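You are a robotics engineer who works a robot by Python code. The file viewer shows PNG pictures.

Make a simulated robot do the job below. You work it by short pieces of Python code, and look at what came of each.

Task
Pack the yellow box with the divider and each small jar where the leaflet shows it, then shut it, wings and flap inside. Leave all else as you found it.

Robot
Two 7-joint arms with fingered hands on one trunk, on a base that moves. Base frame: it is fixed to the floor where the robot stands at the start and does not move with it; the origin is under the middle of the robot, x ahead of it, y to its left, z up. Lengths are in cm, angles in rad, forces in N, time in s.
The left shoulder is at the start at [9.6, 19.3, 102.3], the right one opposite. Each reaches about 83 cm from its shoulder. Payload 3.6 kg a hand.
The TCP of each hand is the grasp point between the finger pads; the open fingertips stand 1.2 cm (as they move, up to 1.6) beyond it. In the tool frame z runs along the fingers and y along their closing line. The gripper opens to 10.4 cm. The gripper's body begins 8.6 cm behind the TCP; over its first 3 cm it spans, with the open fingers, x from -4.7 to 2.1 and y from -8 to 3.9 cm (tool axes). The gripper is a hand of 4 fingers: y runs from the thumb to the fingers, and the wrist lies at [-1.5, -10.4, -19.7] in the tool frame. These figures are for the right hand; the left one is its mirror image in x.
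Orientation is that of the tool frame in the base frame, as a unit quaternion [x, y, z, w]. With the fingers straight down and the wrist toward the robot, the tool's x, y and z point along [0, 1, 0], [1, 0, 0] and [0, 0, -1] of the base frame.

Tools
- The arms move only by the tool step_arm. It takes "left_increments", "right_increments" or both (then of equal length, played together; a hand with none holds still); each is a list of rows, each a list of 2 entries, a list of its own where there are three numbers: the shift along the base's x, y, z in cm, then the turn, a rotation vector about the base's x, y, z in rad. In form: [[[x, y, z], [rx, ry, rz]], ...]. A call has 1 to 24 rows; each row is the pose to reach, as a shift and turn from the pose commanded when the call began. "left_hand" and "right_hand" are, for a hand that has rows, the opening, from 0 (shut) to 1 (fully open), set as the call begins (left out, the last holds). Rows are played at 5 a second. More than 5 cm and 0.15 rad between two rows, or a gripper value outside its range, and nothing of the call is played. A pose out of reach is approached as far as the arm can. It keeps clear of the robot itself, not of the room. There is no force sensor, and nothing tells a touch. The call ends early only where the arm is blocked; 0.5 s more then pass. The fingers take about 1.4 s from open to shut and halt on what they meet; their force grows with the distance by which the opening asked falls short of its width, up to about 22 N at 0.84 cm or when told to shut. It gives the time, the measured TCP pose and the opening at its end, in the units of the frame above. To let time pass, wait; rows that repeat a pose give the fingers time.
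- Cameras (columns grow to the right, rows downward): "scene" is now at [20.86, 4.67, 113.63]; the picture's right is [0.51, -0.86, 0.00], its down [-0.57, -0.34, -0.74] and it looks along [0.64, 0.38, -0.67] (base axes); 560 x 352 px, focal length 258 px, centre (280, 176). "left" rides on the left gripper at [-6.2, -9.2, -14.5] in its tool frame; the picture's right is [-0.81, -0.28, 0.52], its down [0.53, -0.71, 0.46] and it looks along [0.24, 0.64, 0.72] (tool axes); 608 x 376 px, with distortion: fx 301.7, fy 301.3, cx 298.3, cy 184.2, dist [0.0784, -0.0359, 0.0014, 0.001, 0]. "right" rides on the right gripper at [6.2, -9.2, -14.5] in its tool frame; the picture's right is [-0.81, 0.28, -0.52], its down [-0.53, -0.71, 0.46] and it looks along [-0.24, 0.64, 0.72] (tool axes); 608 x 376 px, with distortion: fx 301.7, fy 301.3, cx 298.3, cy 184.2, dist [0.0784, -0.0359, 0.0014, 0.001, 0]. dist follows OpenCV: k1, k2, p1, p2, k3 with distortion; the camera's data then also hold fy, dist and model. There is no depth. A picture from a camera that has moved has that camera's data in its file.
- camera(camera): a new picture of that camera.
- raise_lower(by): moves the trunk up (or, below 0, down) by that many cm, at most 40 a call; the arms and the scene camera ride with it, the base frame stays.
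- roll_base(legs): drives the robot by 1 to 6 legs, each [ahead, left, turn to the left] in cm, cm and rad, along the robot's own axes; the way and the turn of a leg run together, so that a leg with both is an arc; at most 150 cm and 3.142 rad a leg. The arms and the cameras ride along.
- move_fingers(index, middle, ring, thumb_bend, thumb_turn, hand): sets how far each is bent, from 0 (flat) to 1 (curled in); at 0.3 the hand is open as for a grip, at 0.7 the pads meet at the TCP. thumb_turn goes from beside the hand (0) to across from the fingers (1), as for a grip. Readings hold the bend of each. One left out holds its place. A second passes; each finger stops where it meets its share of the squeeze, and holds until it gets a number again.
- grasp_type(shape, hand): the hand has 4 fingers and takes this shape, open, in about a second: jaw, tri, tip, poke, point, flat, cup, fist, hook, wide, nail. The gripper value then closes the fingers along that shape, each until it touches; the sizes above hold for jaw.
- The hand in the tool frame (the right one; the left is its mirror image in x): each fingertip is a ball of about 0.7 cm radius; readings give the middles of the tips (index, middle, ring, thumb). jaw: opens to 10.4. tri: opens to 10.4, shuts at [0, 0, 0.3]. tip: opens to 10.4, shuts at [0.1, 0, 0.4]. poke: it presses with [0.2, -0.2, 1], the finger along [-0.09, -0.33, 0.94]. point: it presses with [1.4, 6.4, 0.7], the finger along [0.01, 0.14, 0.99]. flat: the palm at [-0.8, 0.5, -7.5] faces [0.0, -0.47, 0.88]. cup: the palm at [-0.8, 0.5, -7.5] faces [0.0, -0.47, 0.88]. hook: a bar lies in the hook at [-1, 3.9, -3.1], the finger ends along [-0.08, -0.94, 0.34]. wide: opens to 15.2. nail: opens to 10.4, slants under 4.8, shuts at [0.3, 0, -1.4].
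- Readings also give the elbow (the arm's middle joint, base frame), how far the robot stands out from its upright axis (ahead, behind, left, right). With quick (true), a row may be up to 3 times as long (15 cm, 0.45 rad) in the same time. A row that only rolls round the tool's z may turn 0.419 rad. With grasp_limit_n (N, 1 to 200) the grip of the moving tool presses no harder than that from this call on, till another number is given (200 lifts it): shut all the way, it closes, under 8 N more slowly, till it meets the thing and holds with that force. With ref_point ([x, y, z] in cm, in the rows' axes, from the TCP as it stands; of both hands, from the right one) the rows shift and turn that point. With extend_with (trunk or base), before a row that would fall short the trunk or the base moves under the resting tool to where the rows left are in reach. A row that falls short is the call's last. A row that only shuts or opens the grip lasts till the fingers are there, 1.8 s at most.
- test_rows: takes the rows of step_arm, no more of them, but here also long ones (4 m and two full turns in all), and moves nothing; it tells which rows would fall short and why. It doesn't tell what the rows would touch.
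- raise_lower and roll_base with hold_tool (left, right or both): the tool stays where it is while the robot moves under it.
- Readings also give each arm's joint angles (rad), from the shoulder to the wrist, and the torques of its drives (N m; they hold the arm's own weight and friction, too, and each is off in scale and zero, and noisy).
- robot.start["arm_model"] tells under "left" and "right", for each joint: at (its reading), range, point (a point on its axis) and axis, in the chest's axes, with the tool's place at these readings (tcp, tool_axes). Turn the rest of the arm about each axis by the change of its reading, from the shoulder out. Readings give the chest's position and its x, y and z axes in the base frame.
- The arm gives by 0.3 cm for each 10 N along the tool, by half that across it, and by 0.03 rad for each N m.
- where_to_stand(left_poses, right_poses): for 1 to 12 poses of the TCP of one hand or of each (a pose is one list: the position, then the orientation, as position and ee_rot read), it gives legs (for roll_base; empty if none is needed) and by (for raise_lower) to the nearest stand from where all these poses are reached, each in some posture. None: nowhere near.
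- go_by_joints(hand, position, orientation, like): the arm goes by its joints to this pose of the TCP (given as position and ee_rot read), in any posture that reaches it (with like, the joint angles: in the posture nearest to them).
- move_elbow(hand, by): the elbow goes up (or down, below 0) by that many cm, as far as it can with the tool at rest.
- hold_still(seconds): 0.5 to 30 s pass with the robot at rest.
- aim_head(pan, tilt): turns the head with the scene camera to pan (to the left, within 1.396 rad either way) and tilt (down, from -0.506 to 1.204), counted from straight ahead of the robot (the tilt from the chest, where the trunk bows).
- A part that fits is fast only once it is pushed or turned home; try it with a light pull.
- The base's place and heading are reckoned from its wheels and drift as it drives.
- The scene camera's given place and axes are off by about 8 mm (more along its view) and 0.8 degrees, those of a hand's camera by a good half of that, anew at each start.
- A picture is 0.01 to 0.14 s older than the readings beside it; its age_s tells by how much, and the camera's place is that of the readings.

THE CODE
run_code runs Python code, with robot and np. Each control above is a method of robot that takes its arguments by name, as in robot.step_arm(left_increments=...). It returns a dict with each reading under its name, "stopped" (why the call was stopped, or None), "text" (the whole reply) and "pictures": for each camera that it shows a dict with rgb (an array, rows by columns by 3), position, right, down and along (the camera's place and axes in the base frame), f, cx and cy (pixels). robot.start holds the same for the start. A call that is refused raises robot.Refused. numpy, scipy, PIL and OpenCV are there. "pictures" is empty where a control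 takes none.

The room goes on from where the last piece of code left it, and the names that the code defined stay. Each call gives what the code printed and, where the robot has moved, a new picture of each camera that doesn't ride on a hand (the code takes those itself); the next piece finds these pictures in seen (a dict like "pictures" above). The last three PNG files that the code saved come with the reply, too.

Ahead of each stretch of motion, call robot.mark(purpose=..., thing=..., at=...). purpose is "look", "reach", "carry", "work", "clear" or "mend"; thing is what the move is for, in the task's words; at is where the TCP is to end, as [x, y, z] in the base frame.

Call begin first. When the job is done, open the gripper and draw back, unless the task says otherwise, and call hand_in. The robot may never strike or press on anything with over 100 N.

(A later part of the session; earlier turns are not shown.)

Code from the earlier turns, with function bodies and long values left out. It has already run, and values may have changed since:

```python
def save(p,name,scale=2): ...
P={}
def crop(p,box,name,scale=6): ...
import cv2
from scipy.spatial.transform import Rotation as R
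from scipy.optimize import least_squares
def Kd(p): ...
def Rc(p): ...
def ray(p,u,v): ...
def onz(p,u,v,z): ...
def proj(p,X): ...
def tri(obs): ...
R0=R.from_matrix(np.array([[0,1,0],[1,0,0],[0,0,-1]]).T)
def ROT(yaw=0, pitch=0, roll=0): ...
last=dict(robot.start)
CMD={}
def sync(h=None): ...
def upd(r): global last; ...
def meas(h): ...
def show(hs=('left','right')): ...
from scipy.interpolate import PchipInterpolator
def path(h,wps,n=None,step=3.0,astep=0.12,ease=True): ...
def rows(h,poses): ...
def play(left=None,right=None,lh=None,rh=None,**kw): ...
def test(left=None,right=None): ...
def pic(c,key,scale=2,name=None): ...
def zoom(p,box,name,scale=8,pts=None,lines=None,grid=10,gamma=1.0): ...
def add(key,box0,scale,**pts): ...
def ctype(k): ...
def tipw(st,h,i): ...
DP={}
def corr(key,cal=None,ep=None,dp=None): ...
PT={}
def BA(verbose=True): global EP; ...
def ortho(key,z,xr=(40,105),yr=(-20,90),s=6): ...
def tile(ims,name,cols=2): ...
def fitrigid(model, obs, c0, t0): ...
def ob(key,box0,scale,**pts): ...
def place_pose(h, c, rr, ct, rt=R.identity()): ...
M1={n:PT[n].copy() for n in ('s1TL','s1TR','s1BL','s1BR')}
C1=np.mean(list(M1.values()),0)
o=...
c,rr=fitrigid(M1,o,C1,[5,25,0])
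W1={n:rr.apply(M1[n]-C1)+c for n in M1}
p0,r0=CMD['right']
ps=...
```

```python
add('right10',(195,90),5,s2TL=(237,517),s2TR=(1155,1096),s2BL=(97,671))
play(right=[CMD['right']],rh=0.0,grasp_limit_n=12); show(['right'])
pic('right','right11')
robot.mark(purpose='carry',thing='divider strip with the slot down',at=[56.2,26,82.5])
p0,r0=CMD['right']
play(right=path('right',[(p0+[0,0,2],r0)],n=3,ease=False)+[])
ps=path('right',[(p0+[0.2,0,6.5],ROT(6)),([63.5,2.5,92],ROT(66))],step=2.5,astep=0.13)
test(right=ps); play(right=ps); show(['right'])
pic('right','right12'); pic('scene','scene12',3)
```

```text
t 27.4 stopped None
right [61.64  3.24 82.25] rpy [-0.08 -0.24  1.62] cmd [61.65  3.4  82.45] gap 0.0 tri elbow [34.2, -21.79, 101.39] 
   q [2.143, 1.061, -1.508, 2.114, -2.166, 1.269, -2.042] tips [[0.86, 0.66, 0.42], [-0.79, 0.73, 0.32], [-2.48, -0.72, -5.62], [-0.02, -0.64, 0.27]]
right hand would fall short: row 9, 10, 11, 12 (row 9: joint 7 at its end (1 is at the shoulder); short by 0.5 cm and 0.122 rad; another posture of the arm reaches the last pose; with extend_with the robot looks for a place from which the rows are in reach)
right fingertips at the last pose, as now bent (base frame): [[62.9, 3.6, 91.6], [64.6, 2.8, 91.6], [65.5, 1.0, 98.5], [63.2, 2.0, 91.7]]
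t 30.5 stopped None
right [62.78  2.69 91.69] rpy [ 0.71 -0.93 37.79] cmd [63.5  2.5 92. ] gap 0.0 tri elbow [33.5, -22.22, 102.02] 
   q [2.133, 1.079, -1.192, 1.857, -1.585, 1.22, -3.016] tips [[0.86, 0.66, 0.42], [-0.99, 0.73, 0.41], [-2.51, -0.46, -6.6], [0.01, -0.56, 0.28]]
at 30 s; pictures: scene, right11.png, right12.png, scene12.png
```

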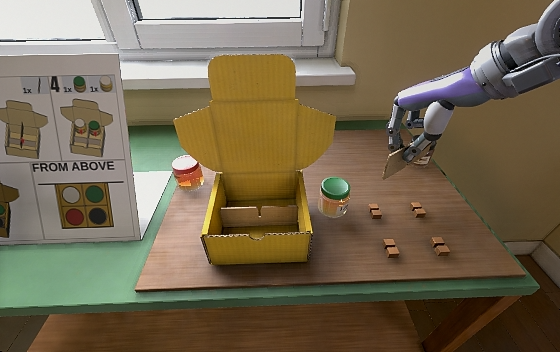

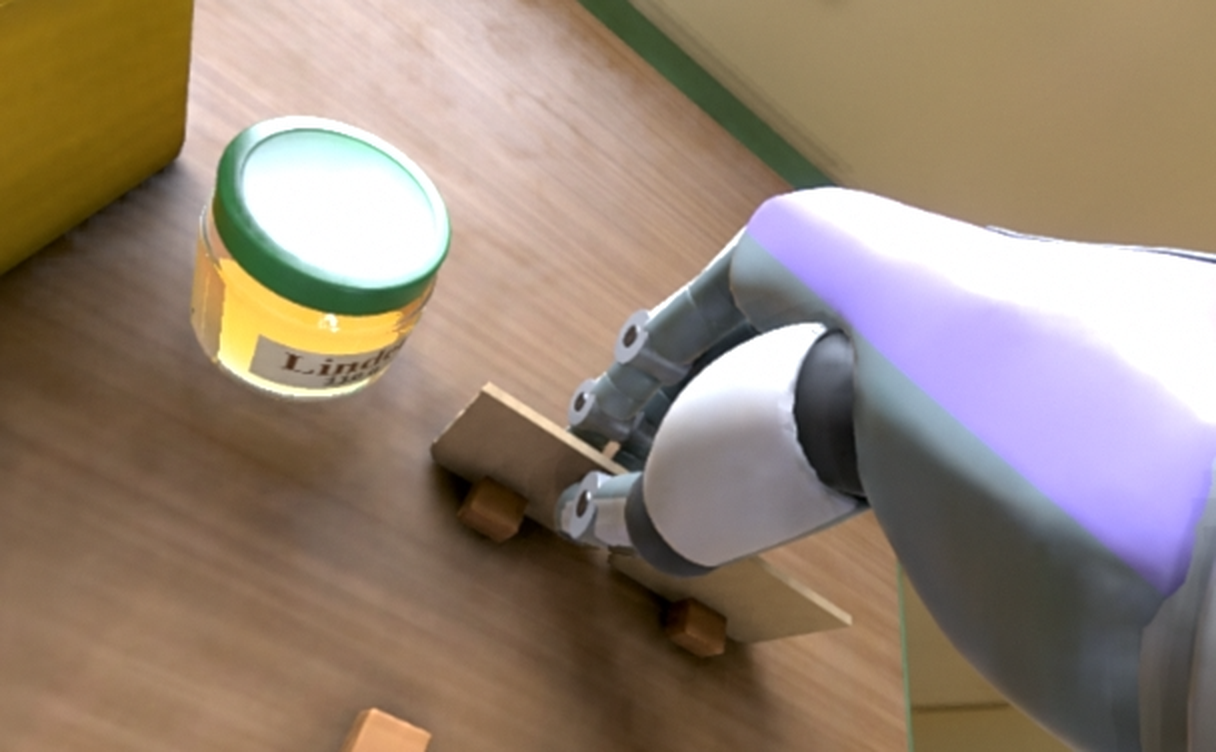

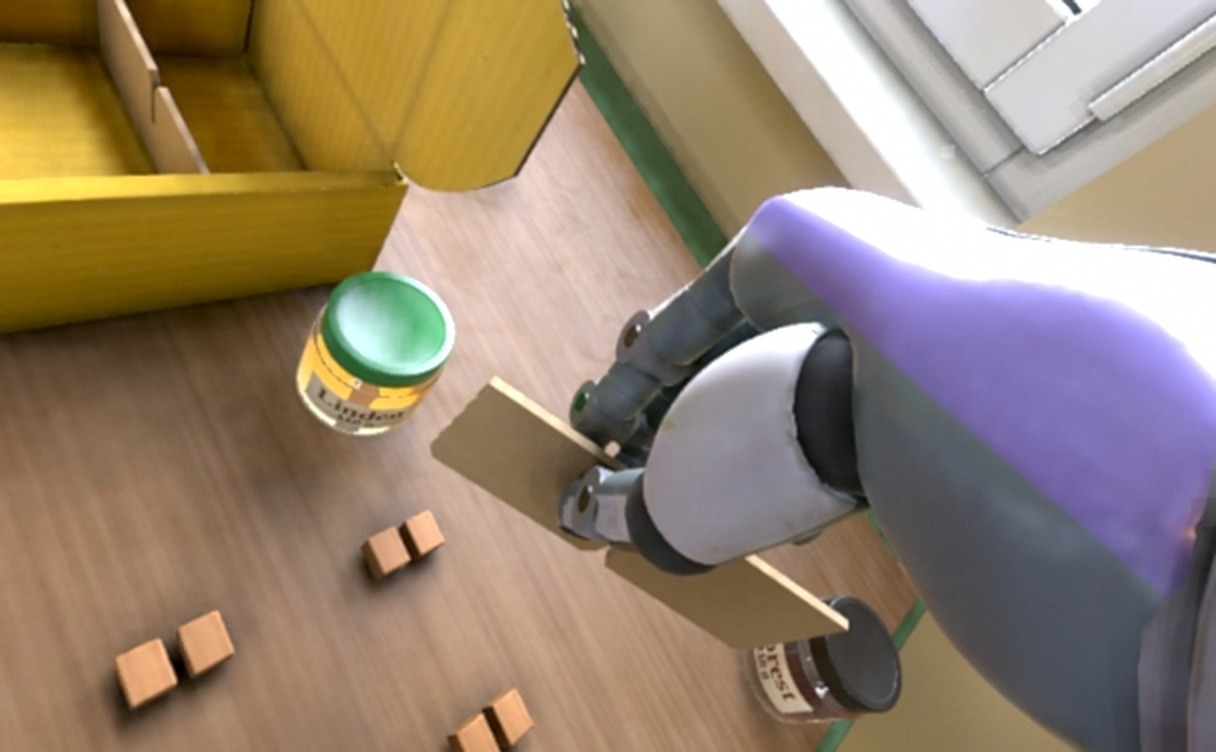

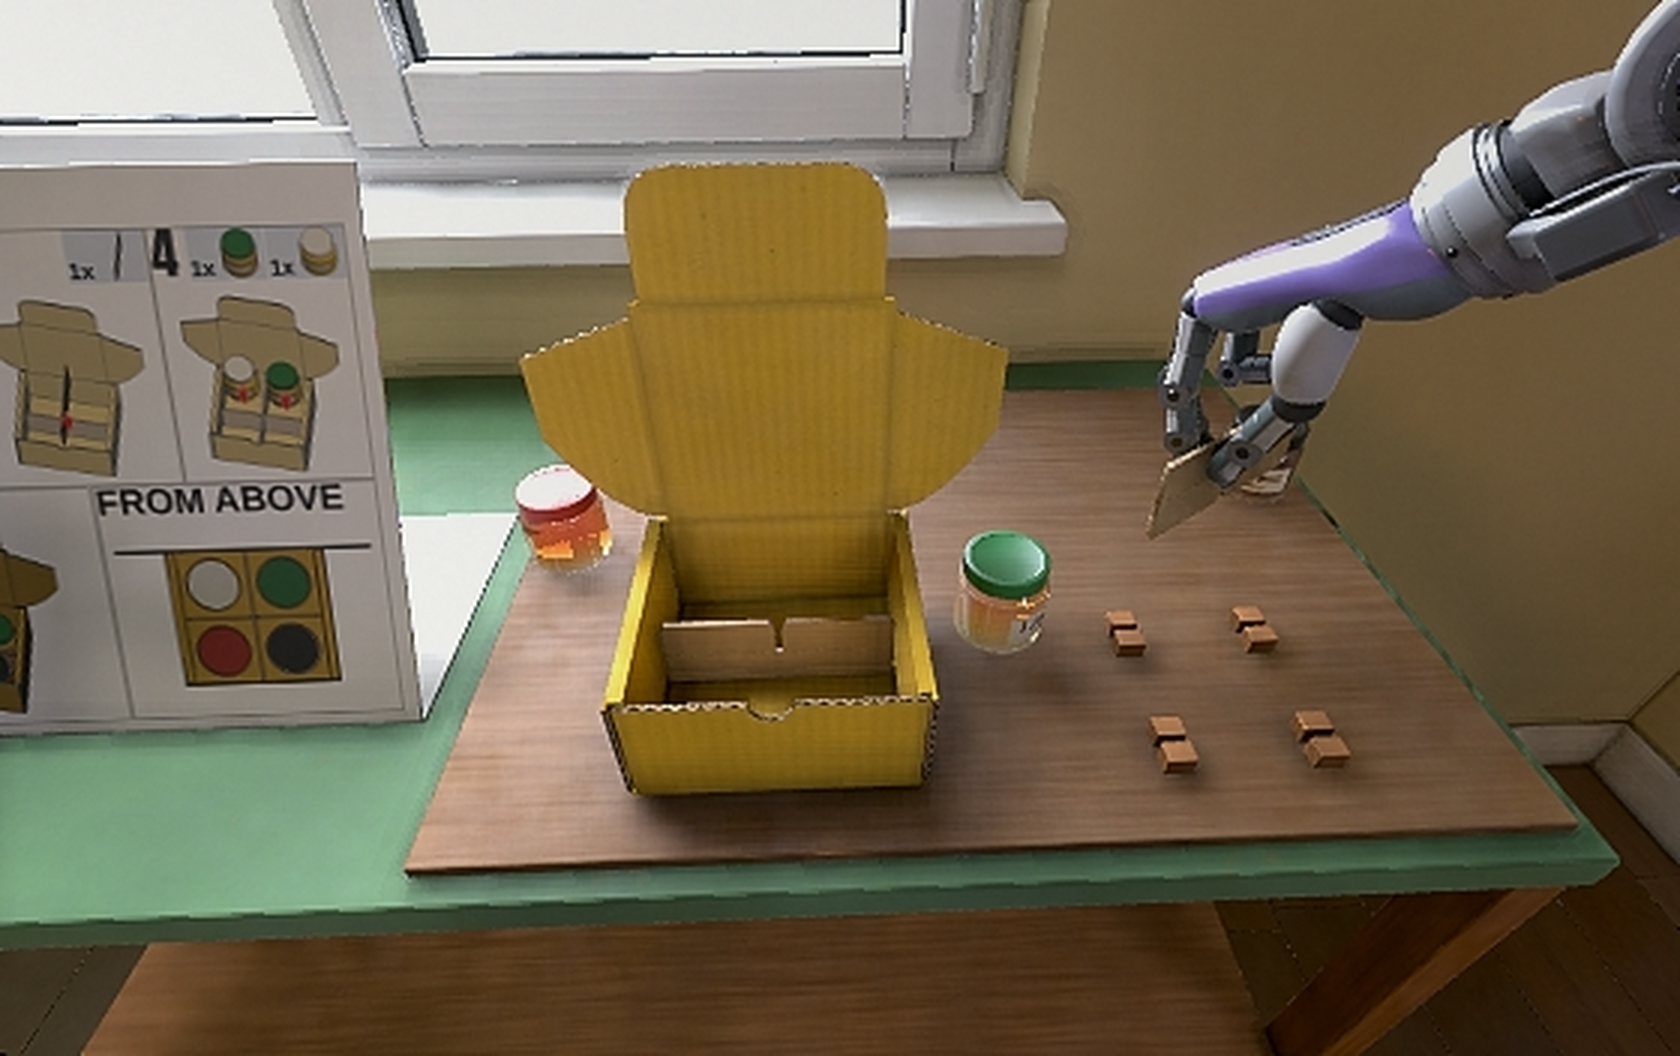

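```python
AM=robot.start['arm_model']
def chest(st=None):
    st=st or last; return np.array(st['chest position'],float),np.array(st['chest axes'],float).T
def FK(h,q,ch=None,full=False):
    m=AM[h]; cp,cr=ch or chest(); Rm=np.eye(3); t=np.zeros(3); pts=[];axs=[]
    for i in range(7):
        a=np.array(m['axis'][i],float);a/=np.linalg.norm(a); p=np.array(m['point'][i],float)
        pts.append(cp+cr@(Rm@p+t)); axs.append(cr@Rm@a)
        Ri=cv2.Rodrigues(a*(q[i]-m['at'][i]))[0]; t=Rm@(p-Ri@p)+t; Rm=Rm@Ri
    pos=cp+cr@(Rm@np.array(m['tcp'])+t); rot=R.from_matrix(cr@Rm@np.array(m['tool_axes']).T)
    return (pos,rot,np.array(pts),np.array(axs)) if full else (pos,rot)
def IK(h,pos,rot,q0,ch=None,elz=None,margin=0.03,w=0.05):
    rg=np.array(AM[h]['range']); lo,hi=rg[:,0]+margin,rg[:,1]-margin; q0=np.clip(q0,lo+1e-4,hi-1e-4)
    def f(q):
        p,r,pts,_=FK(h,q,ch,True); e=[p-pos,20*(r*rot.inv()).as_rotvec(),w*(q-q0)]
        if elz is not None: e.append([0.3*(pts[3][2]-elz)])
        return np.concatenate(e)
    s=least_squares(f,q0,bounds=(lo,hi)); return s.x,np.linalg.norm(s.fun[:6])
for h in ('left','right'):
    p,r,pts,_=FK(h,last[h+'_joint angles'],full=True); print(p,meas(h)[0],(r*meas(h)[1].inv()).magnitude(),pts[3],last[h+'_elbow'])
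print(last['text'])
qn=np.array(last['right_joint angles'])
for yaw,pos in ((91.7,[56.3,26,89]),(91.7,[56.3,26,82.5]),(-88.3,[60.8,26,89]),(-88.3,[60.8,26,82.5])):
    for elz in (90,95,100,105,110,115,120):
        q,e=IK('right',np.array(pos),ROT(yaw),qn if yaw>0 else np.array([2.3,0.3,-1.5,1.9,-2,1.6,0]),elz=elz)
        print(yaw,pos,elz,q,round(e,2),FK('right',q,full=True)[2][3])
```

```text
[45.04 67.2  94.04] [45.11 67.22 93.95] 0.001859787643366436 [12.62 72.56 95.3 ] [12.5, 72.33, 95.22]
[62.7   2.66 91.77] [62.78  2.69 91.69] 0.002588396133745259 [ 33.65 -22.42 102.39] [33.5, -22.22, 102.02]
taken
91.7 [56.3, 26, 89] 90 [ 2.03  0.51 -1.16  2.03 -1.77  1.3  -2.97] 7.5 [44.77 -9.19 98.58]
91.7 [56.3, 26, 89] 95 [ 2.13  0.55 -1.29  2.03 -1.73  1.2  -2.97] 7.26 [ 44.63 -10.03 101.2 ]
91.7 [56.3, 26, 89] 100 [ 2.25  0.57 -1.43  2.04 -1.69  1.07 -2.97] 7.07 [ 44.3  -10.65 104.19]
91.7 [56.3, 26, 89] 105 [ 2.39  0.58 -1.59  2.04 -1.64  0.94 -2.97] 6.93 [ 43.76 -10.95 107.48]
91.7 [56.3, 26, 89] 110 [ 2.54  0.57 -1.77  2.05 -1.6   0.79 -2.97] 6.85 [ 42.99 -10.78 110.97]
91.7 [56.3, 26, 89] 115 [ 2.69  0.54 -1.95  2.07 -1.56  0.63 -2.97] 6.84 [ 42.   -10.06 114.54]
91.7 [56.3, 26, 89] 120 [ 2.83  0.49 -2.12  2.08 -1.52  0.46 -2.97] 6.9 [ 40.79  -8.72 118.03]
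91.7 [56.3, 26, 82.5] 90 [ 2.11  0.58 -1.49  2.05 -1.86  1.   -2.97] 6.95 [ 44.09 -10.91 100.06]
91.7 [56.3, 26, 82.5] 95 [ 2.23  0.59 -1.63  2.05 -1.82  0.88 -2.97] 6.61 [ 44.12 -11.07 102.97]
91.7 [56.3, 26, 82.5] 100 [ 2.36  0.58 -1.79  2.05 -1.78  0.75 -2.97] 6.29 [ 44.01 -10.86 106.18]
91.7 [56.3, 26, 82.5] 105 [ 2.5   0.55 -1.96  2.04 -1.73  0.6  -2.97] 6.02 [ 43.72 -10.14 109.63]
91.7 [56.3, 26, 82.5] 110 [ 2.64  0.49 -2.13  2.04 -1.68  0.44 -2.97] 5.8 [ 43.22  -8.78 113.22]
91.7 [56.3, 26, 82.5] 115 [ 2.77  0.41 -2.3   2.05 -1.62  0.26 -2.97] 5.66 [ 42.49  -6.64 116.77]
91.7 [56.3, 26, 82.5] 120 [ 2.89  0.3  -2.47  2.05 -1.57  0.07 -2.97] 5.62 [ 41.54  -3.74 119.98]
-88.3 [60.8, 26, 89] 90 [ 2.49 -0.1  -1.81  1.17 -1.46  1.98 -0.44] 1.99 [ 46.35   9.63 110.43]
-88.3 [60.8, 26, 89] 95 [ 2.51 -0.11 -1.84  1.16 -1.44  1.98 -0.45] 1.51 [ 46.13  10.05 110.93]
-88.3 [60.8, 26, 89] 100 [ 2.53 -0.12 -1.86  1.14 -1.41  1.98 -0.45] 1.06 [ 45.92  10.42 111.41]
-88.3 [60.8, 26, 89] 105 [ 2.55 -0.14 -1.88  1.14 -1.38  1.98 -0.46] 0.63 [ 45.71  10.73 111.85]
-88.3 [60.8, 26, 89] 110 [ 2.56 -0.14 -1.9   1.13 -1.36  1.98 -0.46] 0.21 [ 45.5   10.99 112.28]
-88.3 [60.8, 26, 89] 115 [ 2.68 -0.2  -2.09  1.13 -1.17  1.85 -0.51] 0.0 [ 44.05  12.4  115.  ]
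-88.3 [60.8, 26, 89] 120 [ 2.9  -0.37 -2.49  1.15 -0.76  1.6  -0.67] 0.17 [ 39.97  16.76 118.98]
-88.3 [60.8, 26, 82.5] 90 [ 2.31 -0.09 -1.77  1.18 -1.62  1.98 -0.39] 1.57 [ 47.28   9.43 105.29]
-88.3 [60.8, 26, 82.5] 95 [ 2.33 -0.1  -1.79  1.17 -1.6   1.98 -0.39] 1.09 [ 47.16   9.81 105.83]
-88.3 [60.8, 26, 82.5] 100 [ 2.35 -0.11 -1.82  1.16 -1.57  1.98 -0.39] 0.63 [ 47.03  10.15 106.35]
-88.3 [60.8, 26, 82.5] 105 [ 2.37 -0.13 -1.84  1.16 -1.54  1.98 -0.4 ] 0.18 [ 46.9   10.45 106.84]
-88.3 [60.8, 26, 82.5] 110 [ 2.5  -0.17 -2.03  1.15 -1.34  1.84 -0.42] 0.0 [ 45.98  11.73 110.  ]
-88.3 [60.8, 26, 82.5] 115 [ 2.73 -0.35 -2.44  1.15 -0.9   1.56 -0.55] 0.0 [ 42.53  16.29 114.99]
-88.3 [60.8, 26, 82.5] 120 [ 2.79 -0.37 -2.5   1.21 -0.82  1.48 -0.57] 0.59 [ 41.6   16.72 116.39]
at 30 s; pictures: none, as the robot has not moved
```

```python
sync('right')
qn=np.array(last['right_joint angles'])
def flip(q): q=q.copy(); q[4]+=np.pi*(1 if q[4]<0 else -1); q[5]*=-1; q[6]+=np.pi*(1 if q[6]<0 else -1); return q
# hand sample points in the tool frame (right), strip included
HP=np.array([[0,0,1],[4.3,0,3.2],[-8.9,0,3.2],[-8.9,0,-1.3],[4.3,0,-1.3],[2.4,3.9,-8],[-4.7,3.9,-8],[2.4,-6,-8],[7.5,-9.2,-14.5],[-1.5,-10.4,-19.7]])
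def sim(h,qa,qb,n=21):
    out=[]
    for t in np.linspace(0,1,n):
        p,r,pts,_=FK(h,qa+(qb-qa)*t,full=True); out.append((p,r,pts))
    return out
for pos,yaw in (([62,3,95],70),([55,14,95],91.7),([54,24,93],91.7),([66,3,96],70),([58,6,95],91.7)):
  for elz in (102,110,118,125):
    q,e=IK('right',np.array(pos,float),ROT(yaw),flip(qn),elz=elz)
    o=sim('right',qn,q); T=np.array([a[0] for a in o]); a,b=T[0],T[-1]; u=(b-a)/np.linalg.norm(b-a)
    dev=max(np.linalg.norm(t-(a+u*np.clip((t-a)@u,0,np.linalg.norm(b-a)))) for t in T)
    print(pos,yaw,elz,q,round(e,2),'dev',round(dev,1),'T',T[5].round(),T[10].round(),T[15].round())
```

```text
[62, 3, 95] 70 102 [ 2.11  0.94 -1.02  1.59  1.86 -1.49 -0.54] 0.0 dev 32.1 T [ 63.  16. 113.] [ 75.   3. 124.] [ 80.  -5. 107.]
[62, 3, 95] 70 110 [ 2.63  0.99 -1.78  1.59  2.19 -1.2  -0.68] 0.0 dev 29.0 T [ 61.  16. 110.] [ 74.   7. 121.] [ 80.  -2. 105.]
[62, 3, 95] 70 118 [ 2.94  0.89 -2.25  1.57  2.47 -1.04 -0.85] 0.19 dev 27.2 T [ 60.  18. 108.] [ 74.  11. 118.] [ 79.   0. 103.]
[62, 3, 95] 70 125 [ 2.94  0.86 -2.26  1.54  2.5  -1.06 -0.87] 0.68 dev 27.0 T [ 60.  18. 108.] [ 75.  11. 118.] [ 80.   0. 103.]
[55, 14, 95] 91.7 102 [ 2.12  0.79 -1.06  1.79  1.96 -1.48 -0.54] 0.0 dev 33.2 T [ 60.  19. 112.] [ 71.  11. 124.] [ 76.   9. 107.]
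[55, 14, 95] 91.7 110 [ 2.55  0.85 -1.63  1.79  2.23 -1.2  -0.7 ] 0.0 dev 30.7 T [ 59.  19. 110.] [ 70.  15. 122.] [ 75.  11. 106.]
[55, 14, 95] 91.7 118 [ 2.94  0.76 -2.17  1.79  2.57 -0.99 -0.95] 0.03 dev 28.3 T [ 57.  21. 109.] [ 69.  19. 119.] [ 74.  14. 104.]
[55, 14, 95] 91.7 125 [ 2.94  0.74 -2.17  1.77  2.59 -1.01 -0.96] 0.43 dev 28.3 T [ 57.  21. 109.] [ 69.  19. 119.] [ 75.  14. 104.]
[54, 24, 93] 91.7 102 [ 2.15  0.57 -1.16  1.81  1.83 -1.34 -0.35] 0.0 dev 32.6 T [ 59.  22. 111.] [ 69.  19. 123.] [ 75.  20. 106.]
[54, 24, 93] 91.7 110 [ 2.49  0.62 -1.61  1.81  2.1  -1.05 -0.47] 0.0 dev 30.4 T [ 57.  22. 109.] [ 67.  22. 121.] [ 73.  22. 106.]
[54, 24, 93] 91.7 118 [ 2.84  0.54 -2.06  1.81  2.5  -0.81 -0.74] 0.0 dev 28.1 T [ 55.  23. 108.] [ 65.  26. 119.] [ 71.  25. 104.]
[54, 24, 93] 91.7 125 [ 2.94  0.48 -2.2   1.8   2.67 -0.76 -0.88] 0.17 dev 27.3 T [ 54.  23. 108.] [ 64.  27. 118.] [ 71.  26. 103.]
[66, 3, 96] 70 102 [ 2.11  0.79 -0.95  1.36  1.78 -1.58 -0.62] 0.0 dev 32.1 T [ 65.  15. 114.] [ 77.   1. 126.] [ 83.  -7. 108.]
[66, 3, 96] 70 110 [ 2.56  0.87 -1.7   1.36  2.2  -1.27 -0.76] 0.0 dev 27.9 T [ 63.  16. 110.] [ 78.   5. 121.] [ 83.  -4. 105.]
[66, 3, 96] 70 118 [ 2.94  0.73 -2.36  1.36  2.67 -1.07 -1.02] 0.04 dev 24.6 T [ 62.  18. 108.] [ 78.  11. 116.] [ 82.  -1. 101.]
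[66, 3, 96] 70 125 [ 2.94  0.7  -2.39  1.32  2.71 -1.08 -1.04] 0.51 dev 24.3 T [ 62.  19. 108.] [ 78.  11. 115.] [ 82.  -1. 100.]
[58, 6, 95] 91.7 102 [ 2.11  0.89 -1.03  1.62  2.02 -1.59 -0.78] 0.0 dev 33.6 T [ 62.  17. 113.] [ 75.   4. 124.] [ 79.  -1. 105.]
[58, 6, 95] 91.7 110 [ 2.6   0.94 -1.73  1.62  2.32 -1.33 -0.96] 0.0 dev 30.7 T [ 61.  17. 110.] [ 74.   8. 121.] [ 78.   1. 104.]
[58, 6, 95] 91.7 118 [ 2.94  0.84 -2.24  1.61  2.62 -1.17 -1.17] 0.13 dev 28.6 T [ 60.  19. 109.] [ 74.  12. 118.] [ 78.   3. 101.]
[58, 6, 95] 91.7 125 [ 2.94  0.81 -2.26  1.58  2.64 -1.19 -1.18] 0.59 dev 28.4 T [ 60.  19. 109.] [ 75.  13. 117.] [ 78.   3. 101.]
at 30 s; pictures: none, as the robot has not moved
```

```python
def camat(h,p,r):
    s=1 if h=='right' else -1
    q=dict(P[h+'0']); q.update(position=p+r.apply([6.2*s,-9.2,-14.5]),right=r.apply([-0.81,0.28*s,-0.52*s]),down=r.apply([-0.53*s,-0.71,0.46]),along=r.apply([-0.24*s,0.64,0.72])); return q
def rpy(r): return (r*R0.inv()).as_euler('xyz',degrees=True)
for posA,rA,posB,rB in (([68,-5,97],ROT(25,-28),[73,0,97],ROT(55,-22)),([68,-6,98],ROT(20,-35),[74,-1,98],ROT(50,-30)),([66,-4,97],ROT(30,-30),[74,0,97],ROT(55,-25))):
  for elz in (104,112):
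    qa,e=IK('right',np.array(posA,float),rA,qn,elz=elz); qb,e2=IK('right',np.array(posB,float),rB,flip(qa),elz=elz+4)
    o=sim('right',qa,qb); T=np.array([a[0] for a in o]); a,b=T[0],T[-1]; u=(b-a)/np.linalg.norm(b-a)
    dev=max(np.linalg.norm(t-(a+u*np.clip((t-a)@u,0,np.linalg.norm(b-a)))) for t in T)
    W=np.vstack([p+r.apply(HP) for p,r,_ in o]); dl=np.linalg.norm(W-np.clip(W,[64.5,13.5,79],[66,39,106.5]),axis=1).min()
    cam=camat('right',np.array(posB,float),rB)
    print(qa,round(e,2),qb,round(e2,2),'dev',round(dev,1),'lid',round(dl,1),'minz',W[:,2].min().round(1),'cam',cam['position'],proj(cam,[[72,28,82],[85,33,82]]).round().tolist())
```

```text
[ 2.33  1.35 -1.49  1.88 -1.64  0.63 -2.97] 0.06 [ 2.5   0.96 -1.76  1.25  2.46 -0.91 -0.91] 0.0 dev 22.1 lid 6.9 minz 90.5 cam [ 59.91  -7.88 107.  ] [[135.0, 138.0], [216.0, 140.0]]
[ 2.94  1.3  -2.2   1.87 -1.53  0.47 -2.97] 0.29 [ 2.79  0.88 -2.24  1.26  2.83 -0.81 -1.1 ] 0.4 dev 20.1 lid 8.6 minz 89.9 cam [ 59.91  -7.88 107.  ] [[135.0, 138.0], [216.0, 140.0]]
[ 2.4   1.42 -1.6   1.96 -1.89  0.49 -2.71] 0.0 [ 2.54  1.02 -1.85  1.31  2.62 -0.74 -1.  ] 0.0 dev 18.5 lid 8.4 minz 90.8 cam [ 59.47  -8.67 105.96] [[79.0, 157.0], [170.0, 157.0]]
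[ 2.94  1.37 -2.2   1.95 -1.89  0.4  -2.64] 0.41 [ 2.75  0.97 -2.16  1.33  2.83 -0.68 -1.1 ] 0.66 dev 17.8 lid 9.3 minz 90.7 cam [ 59.47  -8.67 105.96] [[79.0, 157.0], [170.0, 157.0]]
[ 2.44  1.41 -1.62  1.97 -1.63  0.55 -2.97] 0.99 [ 2.5   0.94 -1.8   1.21  2.57 -0.88 -1.  ] 0.0 dev 20.9 lid 6.3 minz 89.9 cam [ 60.62  -8.29 106.25] [[120.0, 145.0], [204.0, 148.0]]
[ 2.94  1.36 -2.18  1.96 -1.57  0.46 -2.97] 1.03 [ 2.72  0.89 -2.16  1.23  2.83 -0.81 -1.13] 0.55 dev 19.7 lid 7.2 minz 89.7 cam [ 60.62  -8.29 106.25] [[120.0, 145.0], [204.0, 148.0]]
at 30 s; pictures: none, as the robot has not moved
```

```python
def evalflip(qa,posB,rB,elz):
    qb,e2=IK('right',np.array(posB,float),rB,flip(qa),elz=elz)
    o=sim('right',qa,qb); T=np.array([a[0] for a in o]); a,b=T[0],T[-1]; u=(b-a)/np.linalg.norm(b-a)
    dev=max(np.linalg.norm(t-(a+u*np.clip((t-a)@u,0,np.linalg.norm(b-a)))) for t in T)
    W=np.vstack([p+r.apply(HP) for p,r,_ in o]); dl=np.linalg.norm(W-np.clip(W,[64.5,13.5,79],[66,39,106.5]),axis=1).min()
    cam=camat('right',np.array(posB,float),rB)
    print(qa,qb,round(e2,2),'dev',round(dev,1),'lid',round(dl,1),'minz',W[:,2].min().round(1),T[:,2].min().round(1),'cam',cam['position'],proj(cam,[[72,28,82],[85,33,82]]).round().tolist()); return qb
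for posA,rA,posB,rB in (([70,-5,100],ROT(24,-46),[75,-1,99],ROT(48,-38)),([70,-4,99],ROT(26,-45),[75,0,98],ROT(50,-36)),([71,-4,100],ROT(26,-52),[76,0,99],ROT(46,-42))):
    qa,e=IK('right',np.array(posA,float),rA,qn,elz=103); print(round(e,2),end=' '); evalflip(qa,posB,rB,107)
    test(right=path('right',[(posA,rA)],astep=0.13))
```

```text
0.0 [ 2.22  1.4  -1.46  1.91 -1.9   0.25 -2.77] [ 2.5   1.05 -1.83  1.33  2.79 -0.64 -1.15] 0.0 dev 15.9 lid 10.9 minz 89.9 95.2 cam [ 59.57  -8.87 104.76] [[30.0, 186.0], [133.0, 185.0]]
every row is in reach
right fingertips at the last pose, as now bent (base frame): [[70.2, -3.7, 100.1], [70.9, -5.4, 100.1], [66.2, -9.2, 104.2], [69.7, -4.9, 99.3]]
0.0 [ 2.23  1.39 -1.5   1.9  -1.81  0.23 -2.87] [ 2.48  1.02 -1.83  1.31  2.77 -0.67 -1.15] 0.0 dev 16.5 lid 10.3 minz 88.8 94.1 cam [ 59.99  -8.25 104.32] [[53.0, 179.0], [152.0, 179.0]]
every row is in reach
right fingertips at the last pose, as now bent (base frame): [[70.2, -2.7, 99.1], [70.9, -4.3, 99.1], [66.4, -8.3, 103.2], [69.7, -3.9, 98.3]]
0.0 [ 2.25  1.38 -1.58  1.88 -2.33  0.07 -2.37] [ 2.44  1.05 -1.78  1.37  2.83 -0.54 -1.2 ] 0.14 dev 15.6 lid 11.6 minz 89.3 94.5 cam [ 60.05  -7.59 103.62] [[-8.0, 201.0], [109.0, 198.0]]
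every row is in reach
right fingertips at the last pose, as now bent (base frame): [[71.1, -2.7, 100.2], [71.9, -4.3, 100.2], [67.0, -8.5, 103.6], [70.7, -3.9, 99.3]]
at 30 s; pictures: scene
```

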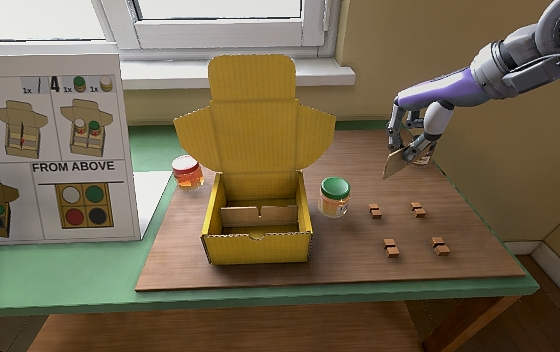

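```python
robot.mark(purpose='carry',thing='divider strip with the slot down (wrist turned over for the quarter turn)',at=[75,0,98])
play(right=path('right',[([70,-4,99],ROT(26,-45))],astep=0.135)); show(['right'])
qa=np.array(last['right_joint angles']); qb=evalflip(qa,[75,0,98],ROT(50,-36),107)
```

```text
t 32.7 stopped None
right [69.72 -3.81 98.79] rpy [  0.33 -44.81  25.58] cmd [70. -4. 99.] gap 0.0 tri elbow [24.94, -26.14, 103.09] 
   q [2.246, 1.393, -1.52, 1.916, -1.855, 0.234, -2.817] tips [[0.94, 0.69, 0.28], [-0.78, 0.55, 0.37], [-2.64, -0.41, -6.58], [0.01, -0.56, 0.28]]
[ 2.25  1.39 -1.52  1.92 -1.85  0.23 -2.82] [ 2.48  1.02 -1.83  1.31  2.77 -0.67 -1.15] 0.0 dev 16.7 lid 10.1 minz 88.8 94.1 cam [ 59.99  -8.25 104.32] [[53.0, 179.0], [152.0, 179.0]]
at 33 s; pictures: scene
```

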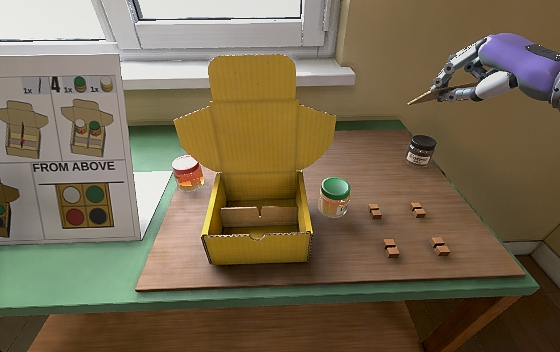

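```python
try:
    r=upd(robot.go_by_joints(hand='right',position=[75,0,98],orientation=ROT(50,-36).as_quat().tolist(),like=qb.tolist()))
    CMD['right']=(np.array([75,0,98.]),ROT(50,-36)); show(['right'])
    pic('right','right13'); pic('scene','scene13',3)
except robot.Refused as e: print('refused',e)
```

```text
refused it found no way there; nothing moved
at 33 s; pictures: scene
```

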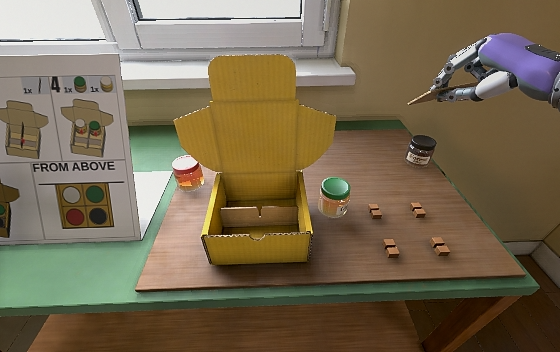

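```python
cands=[([75,0,96],ROT(50,-36),105),([74,-1,96],ROT(48,-38),103),([73,-2,97],ROT(42,-42),103),([72,-3,97],ROT(38,-45),102),([72,-2,100],ROT(45,-48),102),([70,-3,97],ROT(45,-42),100)]
QB=[evalflip(qa,*c_) for c_ in cands]
```

```text
[ 2.25  1.39 -1.52  1.92 -1.85  0.23 -2.82] [ 2.36  1.03 -1.69  1.32  2.69 -0.67 -1.13] 0.0 dev 16.8 lid 10.1 minz 87.5 92.8 cam [ 59.99  -8.25 102.32] [[61.0, 164.0], [158.0, 169.0]]
[ 2.25  1.39 -1.52  1.92 -1.85  0.23 -2.82] [ 2.22  1.1  -1.5   1.4   2.56 -0.64 -1.05] 0.0 dev 16.5 lid 10.1 minz 88.4 93.4 cam [ 58.57  -8.87 101.76] [[53.0, 166.0], [150.0, 171.0]]
[ 2.25  1.39 -1.52  1.92 -1.85  0.23 -2.82] [ 2.22  1.2  -1.53  1.55  2.56 -0.46 -1.01] 0.0 dev 14.1 lid 9.7 minz 90.6 95.3 cam [ 56.56  -8.46 101.62] [[10.0, 177.0], [113.0, 178.0]]
[ 2.25  1.39 -1.52  1.92 -1.85  0.23 -2.82] [ 2.12  1.27 -1.43  1.66  2.52 -0.35 -0.98] 0.0 dev 12.6 lid 9.4 minz 91.5 96.0 cam [ 54.98  -8.43 100.75] [[-18.0, 180.0], [89.0, 180.0]]
[ 2.25  1.39 -1.52  1.92 -1.85  0.23 -2.82] [ 2.11  1.23 -1.36  1.55  2.69 -0.51 -1.15] 0.0 dev 14.9 lid 9.8 minz 92.1 97.1 cam [ 55.64  -9.59 102.87] [[3.0, 226.0], [105.0, 222.0]]
[ 2.25  1.39 -1.52  1.92 -1.85  0.23 -2.82] [ 1.88  1.26 -1.08  1.61  2.39 -0.59 -0.92] 0.0 dev 15.8 lid 9.8 minz 90.5 95.1 cam [ 53.92 -10.31 101.62] [[58.0, 182.0], [142.0, 184.0]]
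at 33 s; pictures: none, as the robot has not moved
```

```python
for i in (0,1,2,3,4,5):
    pos,rB,_=cands[i]
    try:
        r=upd(robot.go_by_joints(hand='right',position=list(map(float,pos)),orientation=rB.as_quat().tolist(),like=QB[i].tolist()))
        CMD['right']=(np.array(pos,float),rB); print('ok',i); show(['right'])
        pic('right','right13'); pic('scene','scene13',3); break
    except robot.Refused as e: print(i,'refused',e)
```

```text
0 refused it found no way there; nothing moved
1 refused it found no way there; nothing moved
2 refused it found no way there; nothing moved
3 refused it found no way there; nothing moved
4 refused it found no way there; nothing moved
5 refused it found no way there; nothing moved
at 33 s; pictures: scene
```

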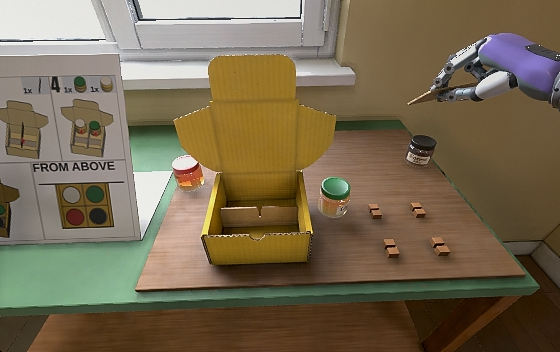

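```python
qb=IK('right',np.array([75,0,97.]),ROT(52,-34),QB[0],elz=104)[0]; print(qb)
def jpath(h,qs,ts,astep=0.143,step=4.5):
    f=PchipInterpolator(ts,np.array(qs)); tt=np.linspace(ts[0],ts[-1],1500); X=[FK(h,q) for q in f(tt)]
    p0,r0=CMD[h]; dp=p0-X[0][0]; dr=r0*X[0][1].inv()
    s=np.r_[0,np.cumsum([max(np.linalg.norm(X[i][0]-X[i-1][0])/step,(X[i][1]*X[i-1][1].inv()).magnitude()/astep) for i in range(1,len(X))])]
    n=int(np.ceil(s[-1])); idx=np.searchsorted(s,np.linspace(0,s[-1],n+1)[1:]-1e-9); out=[]
    for i in idx:
        w=1-i/(len(X)-1); out.append((X[i][0]+w*dp,R.from_rotvec(w*dr.as_rotvec())*X[i][1]))
    return out,f(tt[idx])
q1=qa+(qb-qa)*0.05; q1[4]=qa[4]+0.05; q1[5]=-0.35; q1[6]=qa[6]+0.35
q2=qa+(qb-qa)*0.5; q2[5]=-0.45
FP,FQ=jpath('right',[qa,q1,q2,qb],[0,0.13,0.55,1]); print(len(FP))
W=np.vstack([p+r.apply(HP) for p,r in FP]); print('lid',np.linalg.norm(W-np.clip(W,[64.5,13.5,79],[66,39,106.5]),axis=1).min(),W.min(0),W.max(0))
sub=[FP[int(round(k))] for k in np.linspace(1,len(FP)-1,19)]
tail=[(np.array([64,2,95.]),ROT(80,-10)),(np.array([54.5,12,92.]),ROT(91.7)),(np.array([56.3,26,90.]),ROT(91.7)),(np.array([56.3,26,82.5]),ROT(91.7)),(np.array([56.3,26,90.]),ROT(0))]
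test(right=sub+tail)
```

```text
[ 2.27  1.   -1.5   1.26  2.51 -0.79 -1.01]
45
lid 9.674792462388952 [ 50.18 -25.47  88.41] [ 87.24   4.84 121.94]
right hand would fall short: row 11, 24 (row 11: joint 7 at its end (1 is at the shoulder); short by 2.8 cm and 3.91 rad; another posture of the arm reaches the last pose; with extend_with the robot looks for a place from which the rows are in reach)
right fingertips at the last pose, as now bent (base frame): [[56.9, 27.0, 89.6], [56.7, 25.2, 89.5], [55.8, 23.6, 96.5], [55.6, 26.1, 89.6]]
at 33 s; pictures: scene
```

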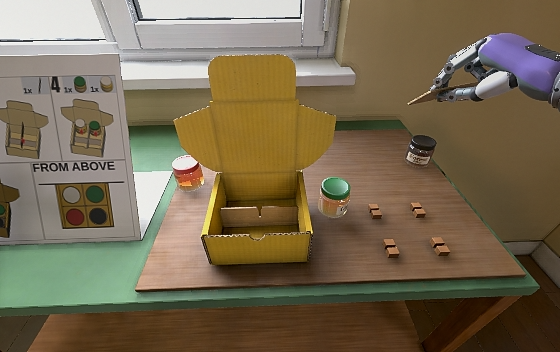

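```python
def rows(h,poses):
    p0,r0=CMD[h]; out=[]; pv=np.zeros(3)
    for p,r in poses:
        v=(r*r0.inv()).as_rotvec(); n=np.linalg.norm(v)
        if n>1e-6:
            v2=v-2*np.pi*v/n
            if np.linalg.norm(v2-pv)<np.linalg.norm(v-pv): v=v2
        out.append([(p-p0).tolist(),v.tolist()]); pv=v
    return out
test(right=FP[1:36:2])
print(FQ[::4])
```

```text
every row is in reach
right fingertips at the last pose, as now bent (base frame): [[80.1, -12.7, 93.7], [81.0, -12.8, 95.3], [75.8, -11.3, 100.2], [80.1, -13.9, 94.7]]
[[ 2.25  1.39 -1.52  1.91 -1.85  0.11 -2.75]
 [ 2.25  1.37 -1.52  1.88 -1.81 -0.35 -2.47]
 [ 2.25  1.33 -1.52  1.82 -1.43 -0.4  -2.27]
 [ 2.25  1.3  -1.52  1.75 -0.95 -0.41 -2.17]
 [ 2.25  1.26 -1.51  1.69 -0.46 -0.42 -2.09]
 [ 2.26  1.22 -1.51  1.63  0.02 -0.43 -2.  ]
 [ 2.26  1.19 -1.51  1.57  0.46 -0.46 -1.87]
 [ 2.26  1.15 -1.51  1.51  0.89 -0.5  -1.72]
 [ 2.26  1.11 -1.51  1.44  1.3  -0.56 -1.56]
 [ 2.26  1.08 -1.51  1.38  1.71 -0.63 -1.39]
 [ 2.27  1.04 -1.5   1.32  2.11 -0.7  -1.21]
 [ 2.27  1.   -1.5   1.26  2.51 -0.79 -1.01]]
at 33 s; pictures: scene
```

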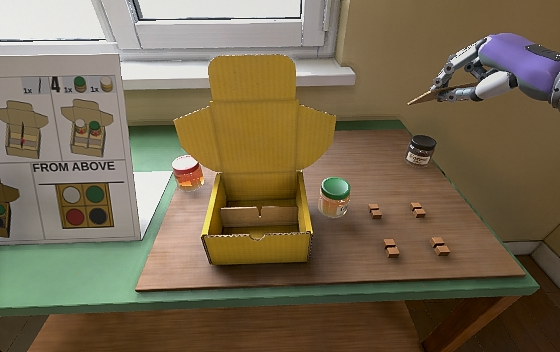

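```python
play(right=FP[:21]); show(['right']); print('plan',FQ[20])
r=test(right=FP[22::2]+[FP[-1]]+tail); print({k:v for k,v in r.items() if k not in ('text','pictures')})
```

```text
t 37.4 stopped None
right [ 78.86 -16.4  112.42] rpy [149.15  42.58 -25.85] cmd [ 78.99 -16.51 112.39] gap 0.0 tri elbow [29.86, -24.47, 102.59] 
   q [2.225, 1.225, -1.452, 1.634, 0.056, -0.431, -2.054] tips [[0.96, 0.62, 0.32], [-0.78, 0.55, 0.37], [-2.64, -0.41, -6.58], [0.06, -0.77, 0.36]]
plan [ 2.26  1.22 -1.51  1.63  0.02 -0.43 -2.  ]
every row is in reach
right fingertips at the last pose, as now bent (base frame): [[56.8, 27.0, 89.6], [56.7, 25.2, 89.5], [55.8, 23.6, 96.5], [55.5, 26.1, 89.6]]
{'stopped': None, 'every row is in reach': '', 'right fingertips at the last pose, as now bent (base frame)': [[56.8, 27.0, 89.6], [56.7, 25.2, 89.5], [55.8, 23.6, 96.5], [55.5, 26.1, 89.6]]}
at 37 s; pictures: scene
```

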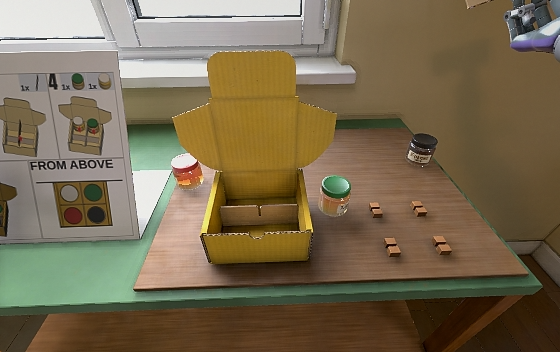

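```python
play(right=FP[21:]); show(['right'])
pic('right','right13'); pic('scene','scene13',3)
```

```text
t 42.7 stopped None
right [74.72  0.23 96.97] rpy [  0.28 -33.76  51.72] cmd [75. -0. 97.] gap 0.0 tri elbow [35.78, -20.49, 100.88] 
   q [2.072, 0.988, -1.182, 1.286, 2.265, -0.855, -0.876] tips [[0.72, 0.67, 0.3], [-0.78, 0.55, 0.37], [-2.64, -0.41, -6.58], [0.06, -0.77, 0.36]]
at 43 s; pictures: scene, right13.png, scene13.png
```

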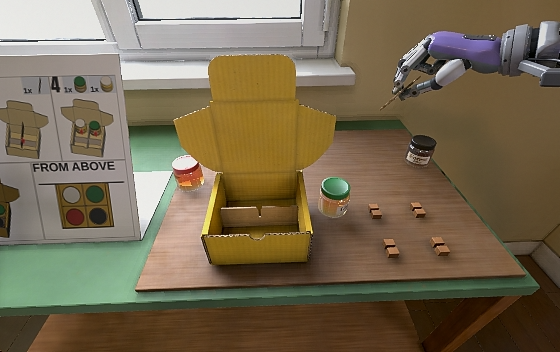

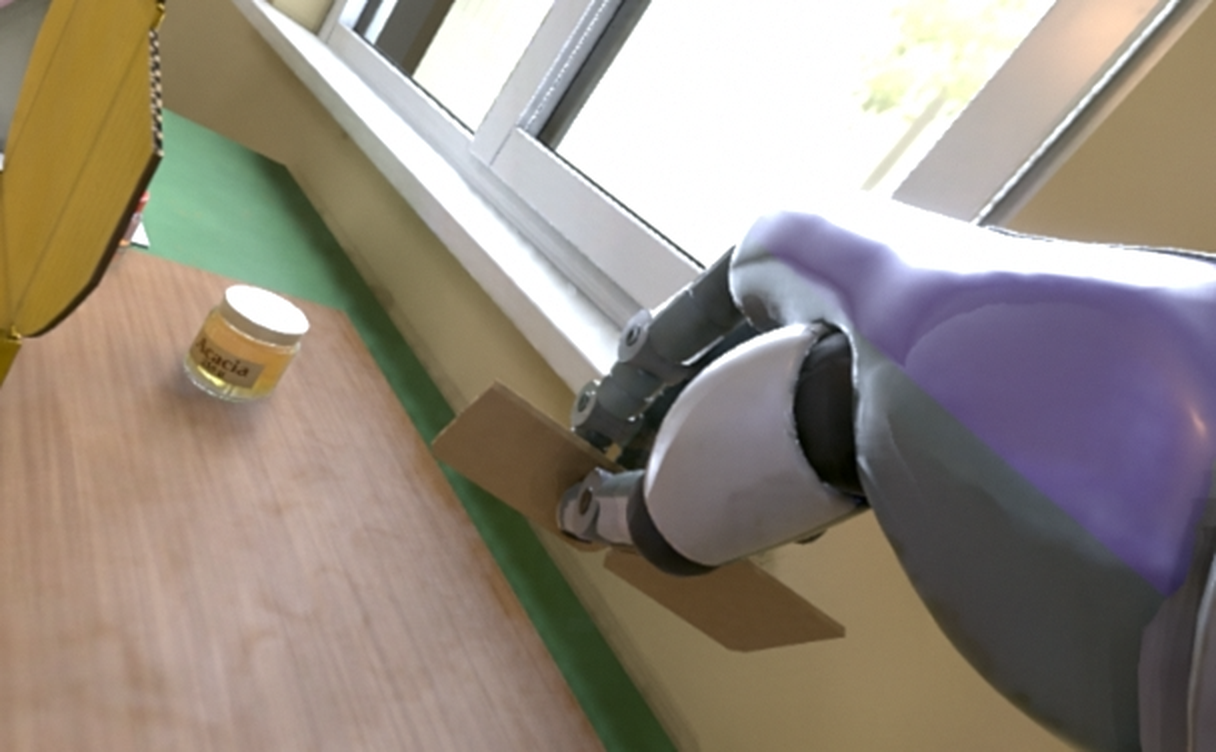

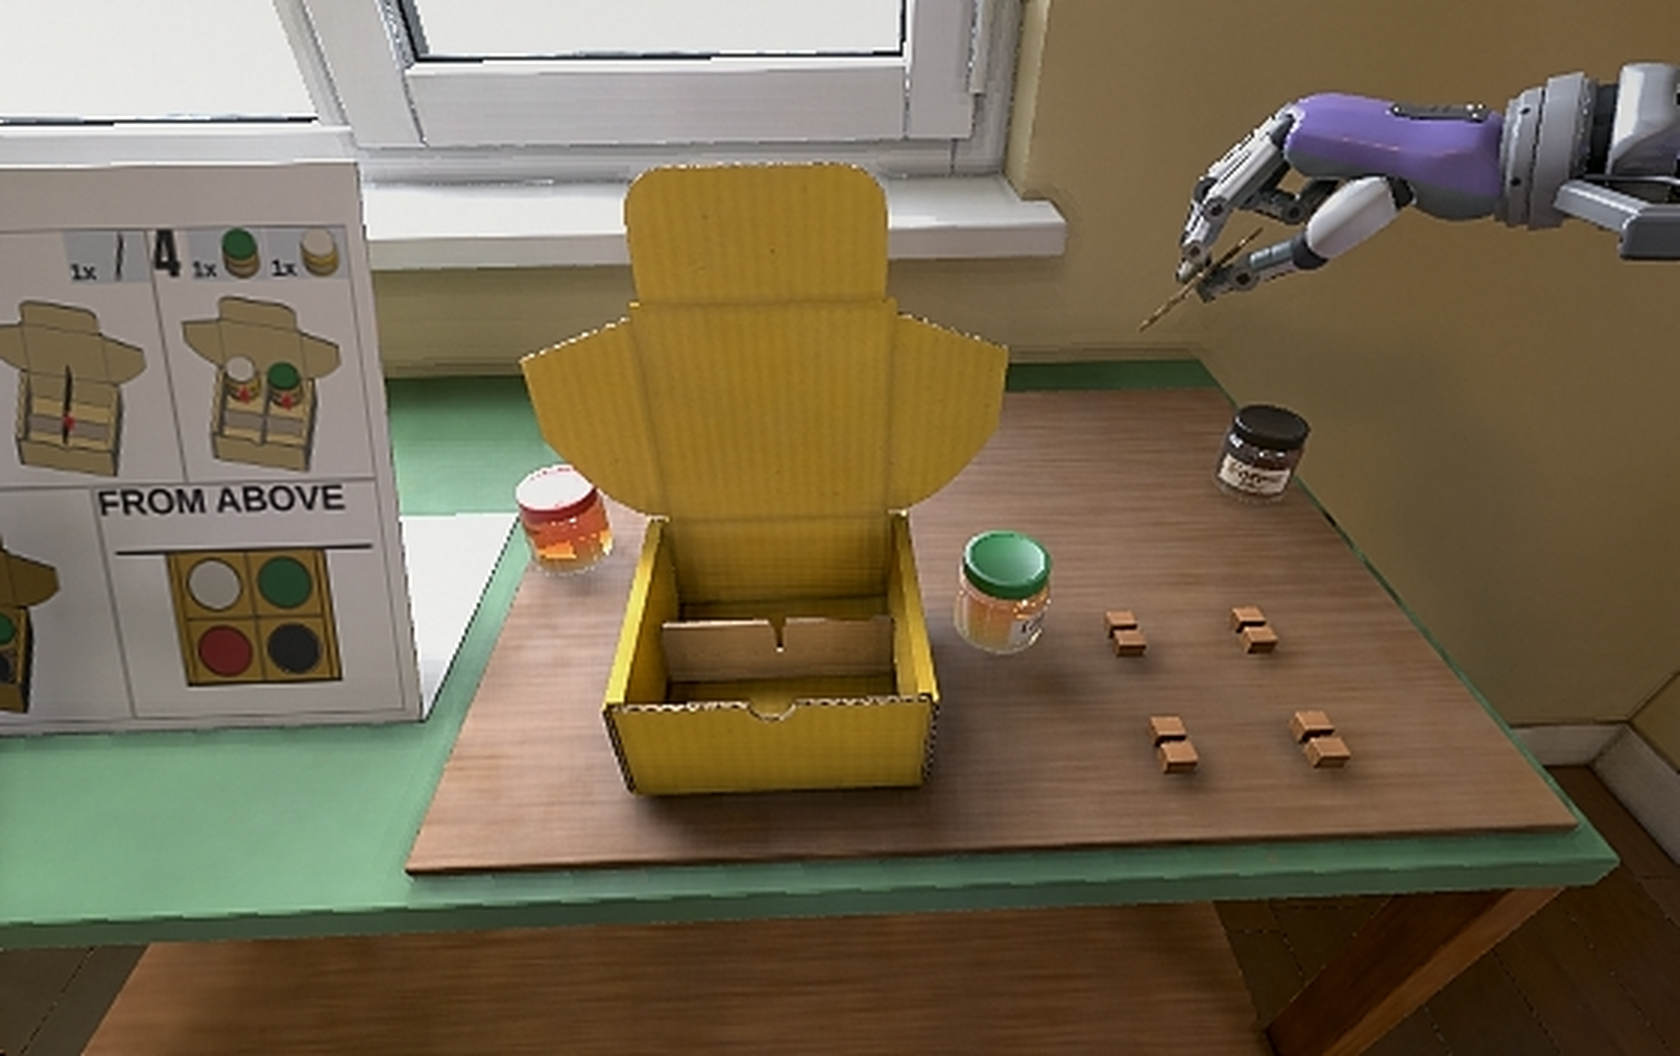

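```python
print('white',onz(corr('right13'),133,155.5,84.72))
p0,r0=CMD['right']; CMD['right']=(p0+[-0.22,0.18,-0.1],R.from_euler('xyz',[0.15,0.25,-0.3],degrees=True)*r0)
def reach(**k): 
    r=test(**k); return 'every row is in reach' in r['text']
robot.mark(purpose='carry',thing='divider strip with the slot down',at=[56.2,26,82.6])
ps=path('right',[([63,2.5,94.5],ROT(77,-10)),([55,12,91.5],ROT(91.7)),([55.5,26.0,90.3],ROT(91.7))],step=3.2)
W=np.vstack([p+r.apply(HP) for p,r in ps]); print('lid',np.linalg.norm(W-np.clip(W,[65.1,13.5,79],[66,39,106.5]),axis=1).min())
if reach(right=ps):
    play(right=ps); show(['right']); pic('right','right14'); pic('scene','scene14',3)
```

```text
white [77.49 28.83 84.72]
lid 0.7039172449374718
every row is in reach
right fingertips at the last pose, as now bent (base frame): [[54.8, 26.6, 90.0], [56.5, 26.6, 89.9], [58.2, 25.7, 96.9], [55.6, 25.3, 90.0]]
t 46.6 stopped None
right [55.64 26.04 90.22] rpy [-0.23  0.23 91.83] cmd [55.5 26.  90.3] gap 0.0 tri elbow [44.79, -9.67, 105.34] 
   q [2.29, 0.541, -1.433, 1.738, 1.923, -1.141, -0.429] tips [[0.93, 0.58, 0.44], [-0.75, 0.55, 0.37], [-2.64, -0.41, -6.58], [-0.08, -0.69, 0.28]]
at 47 s; pictures: scene, right14.png, scene14.png
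```

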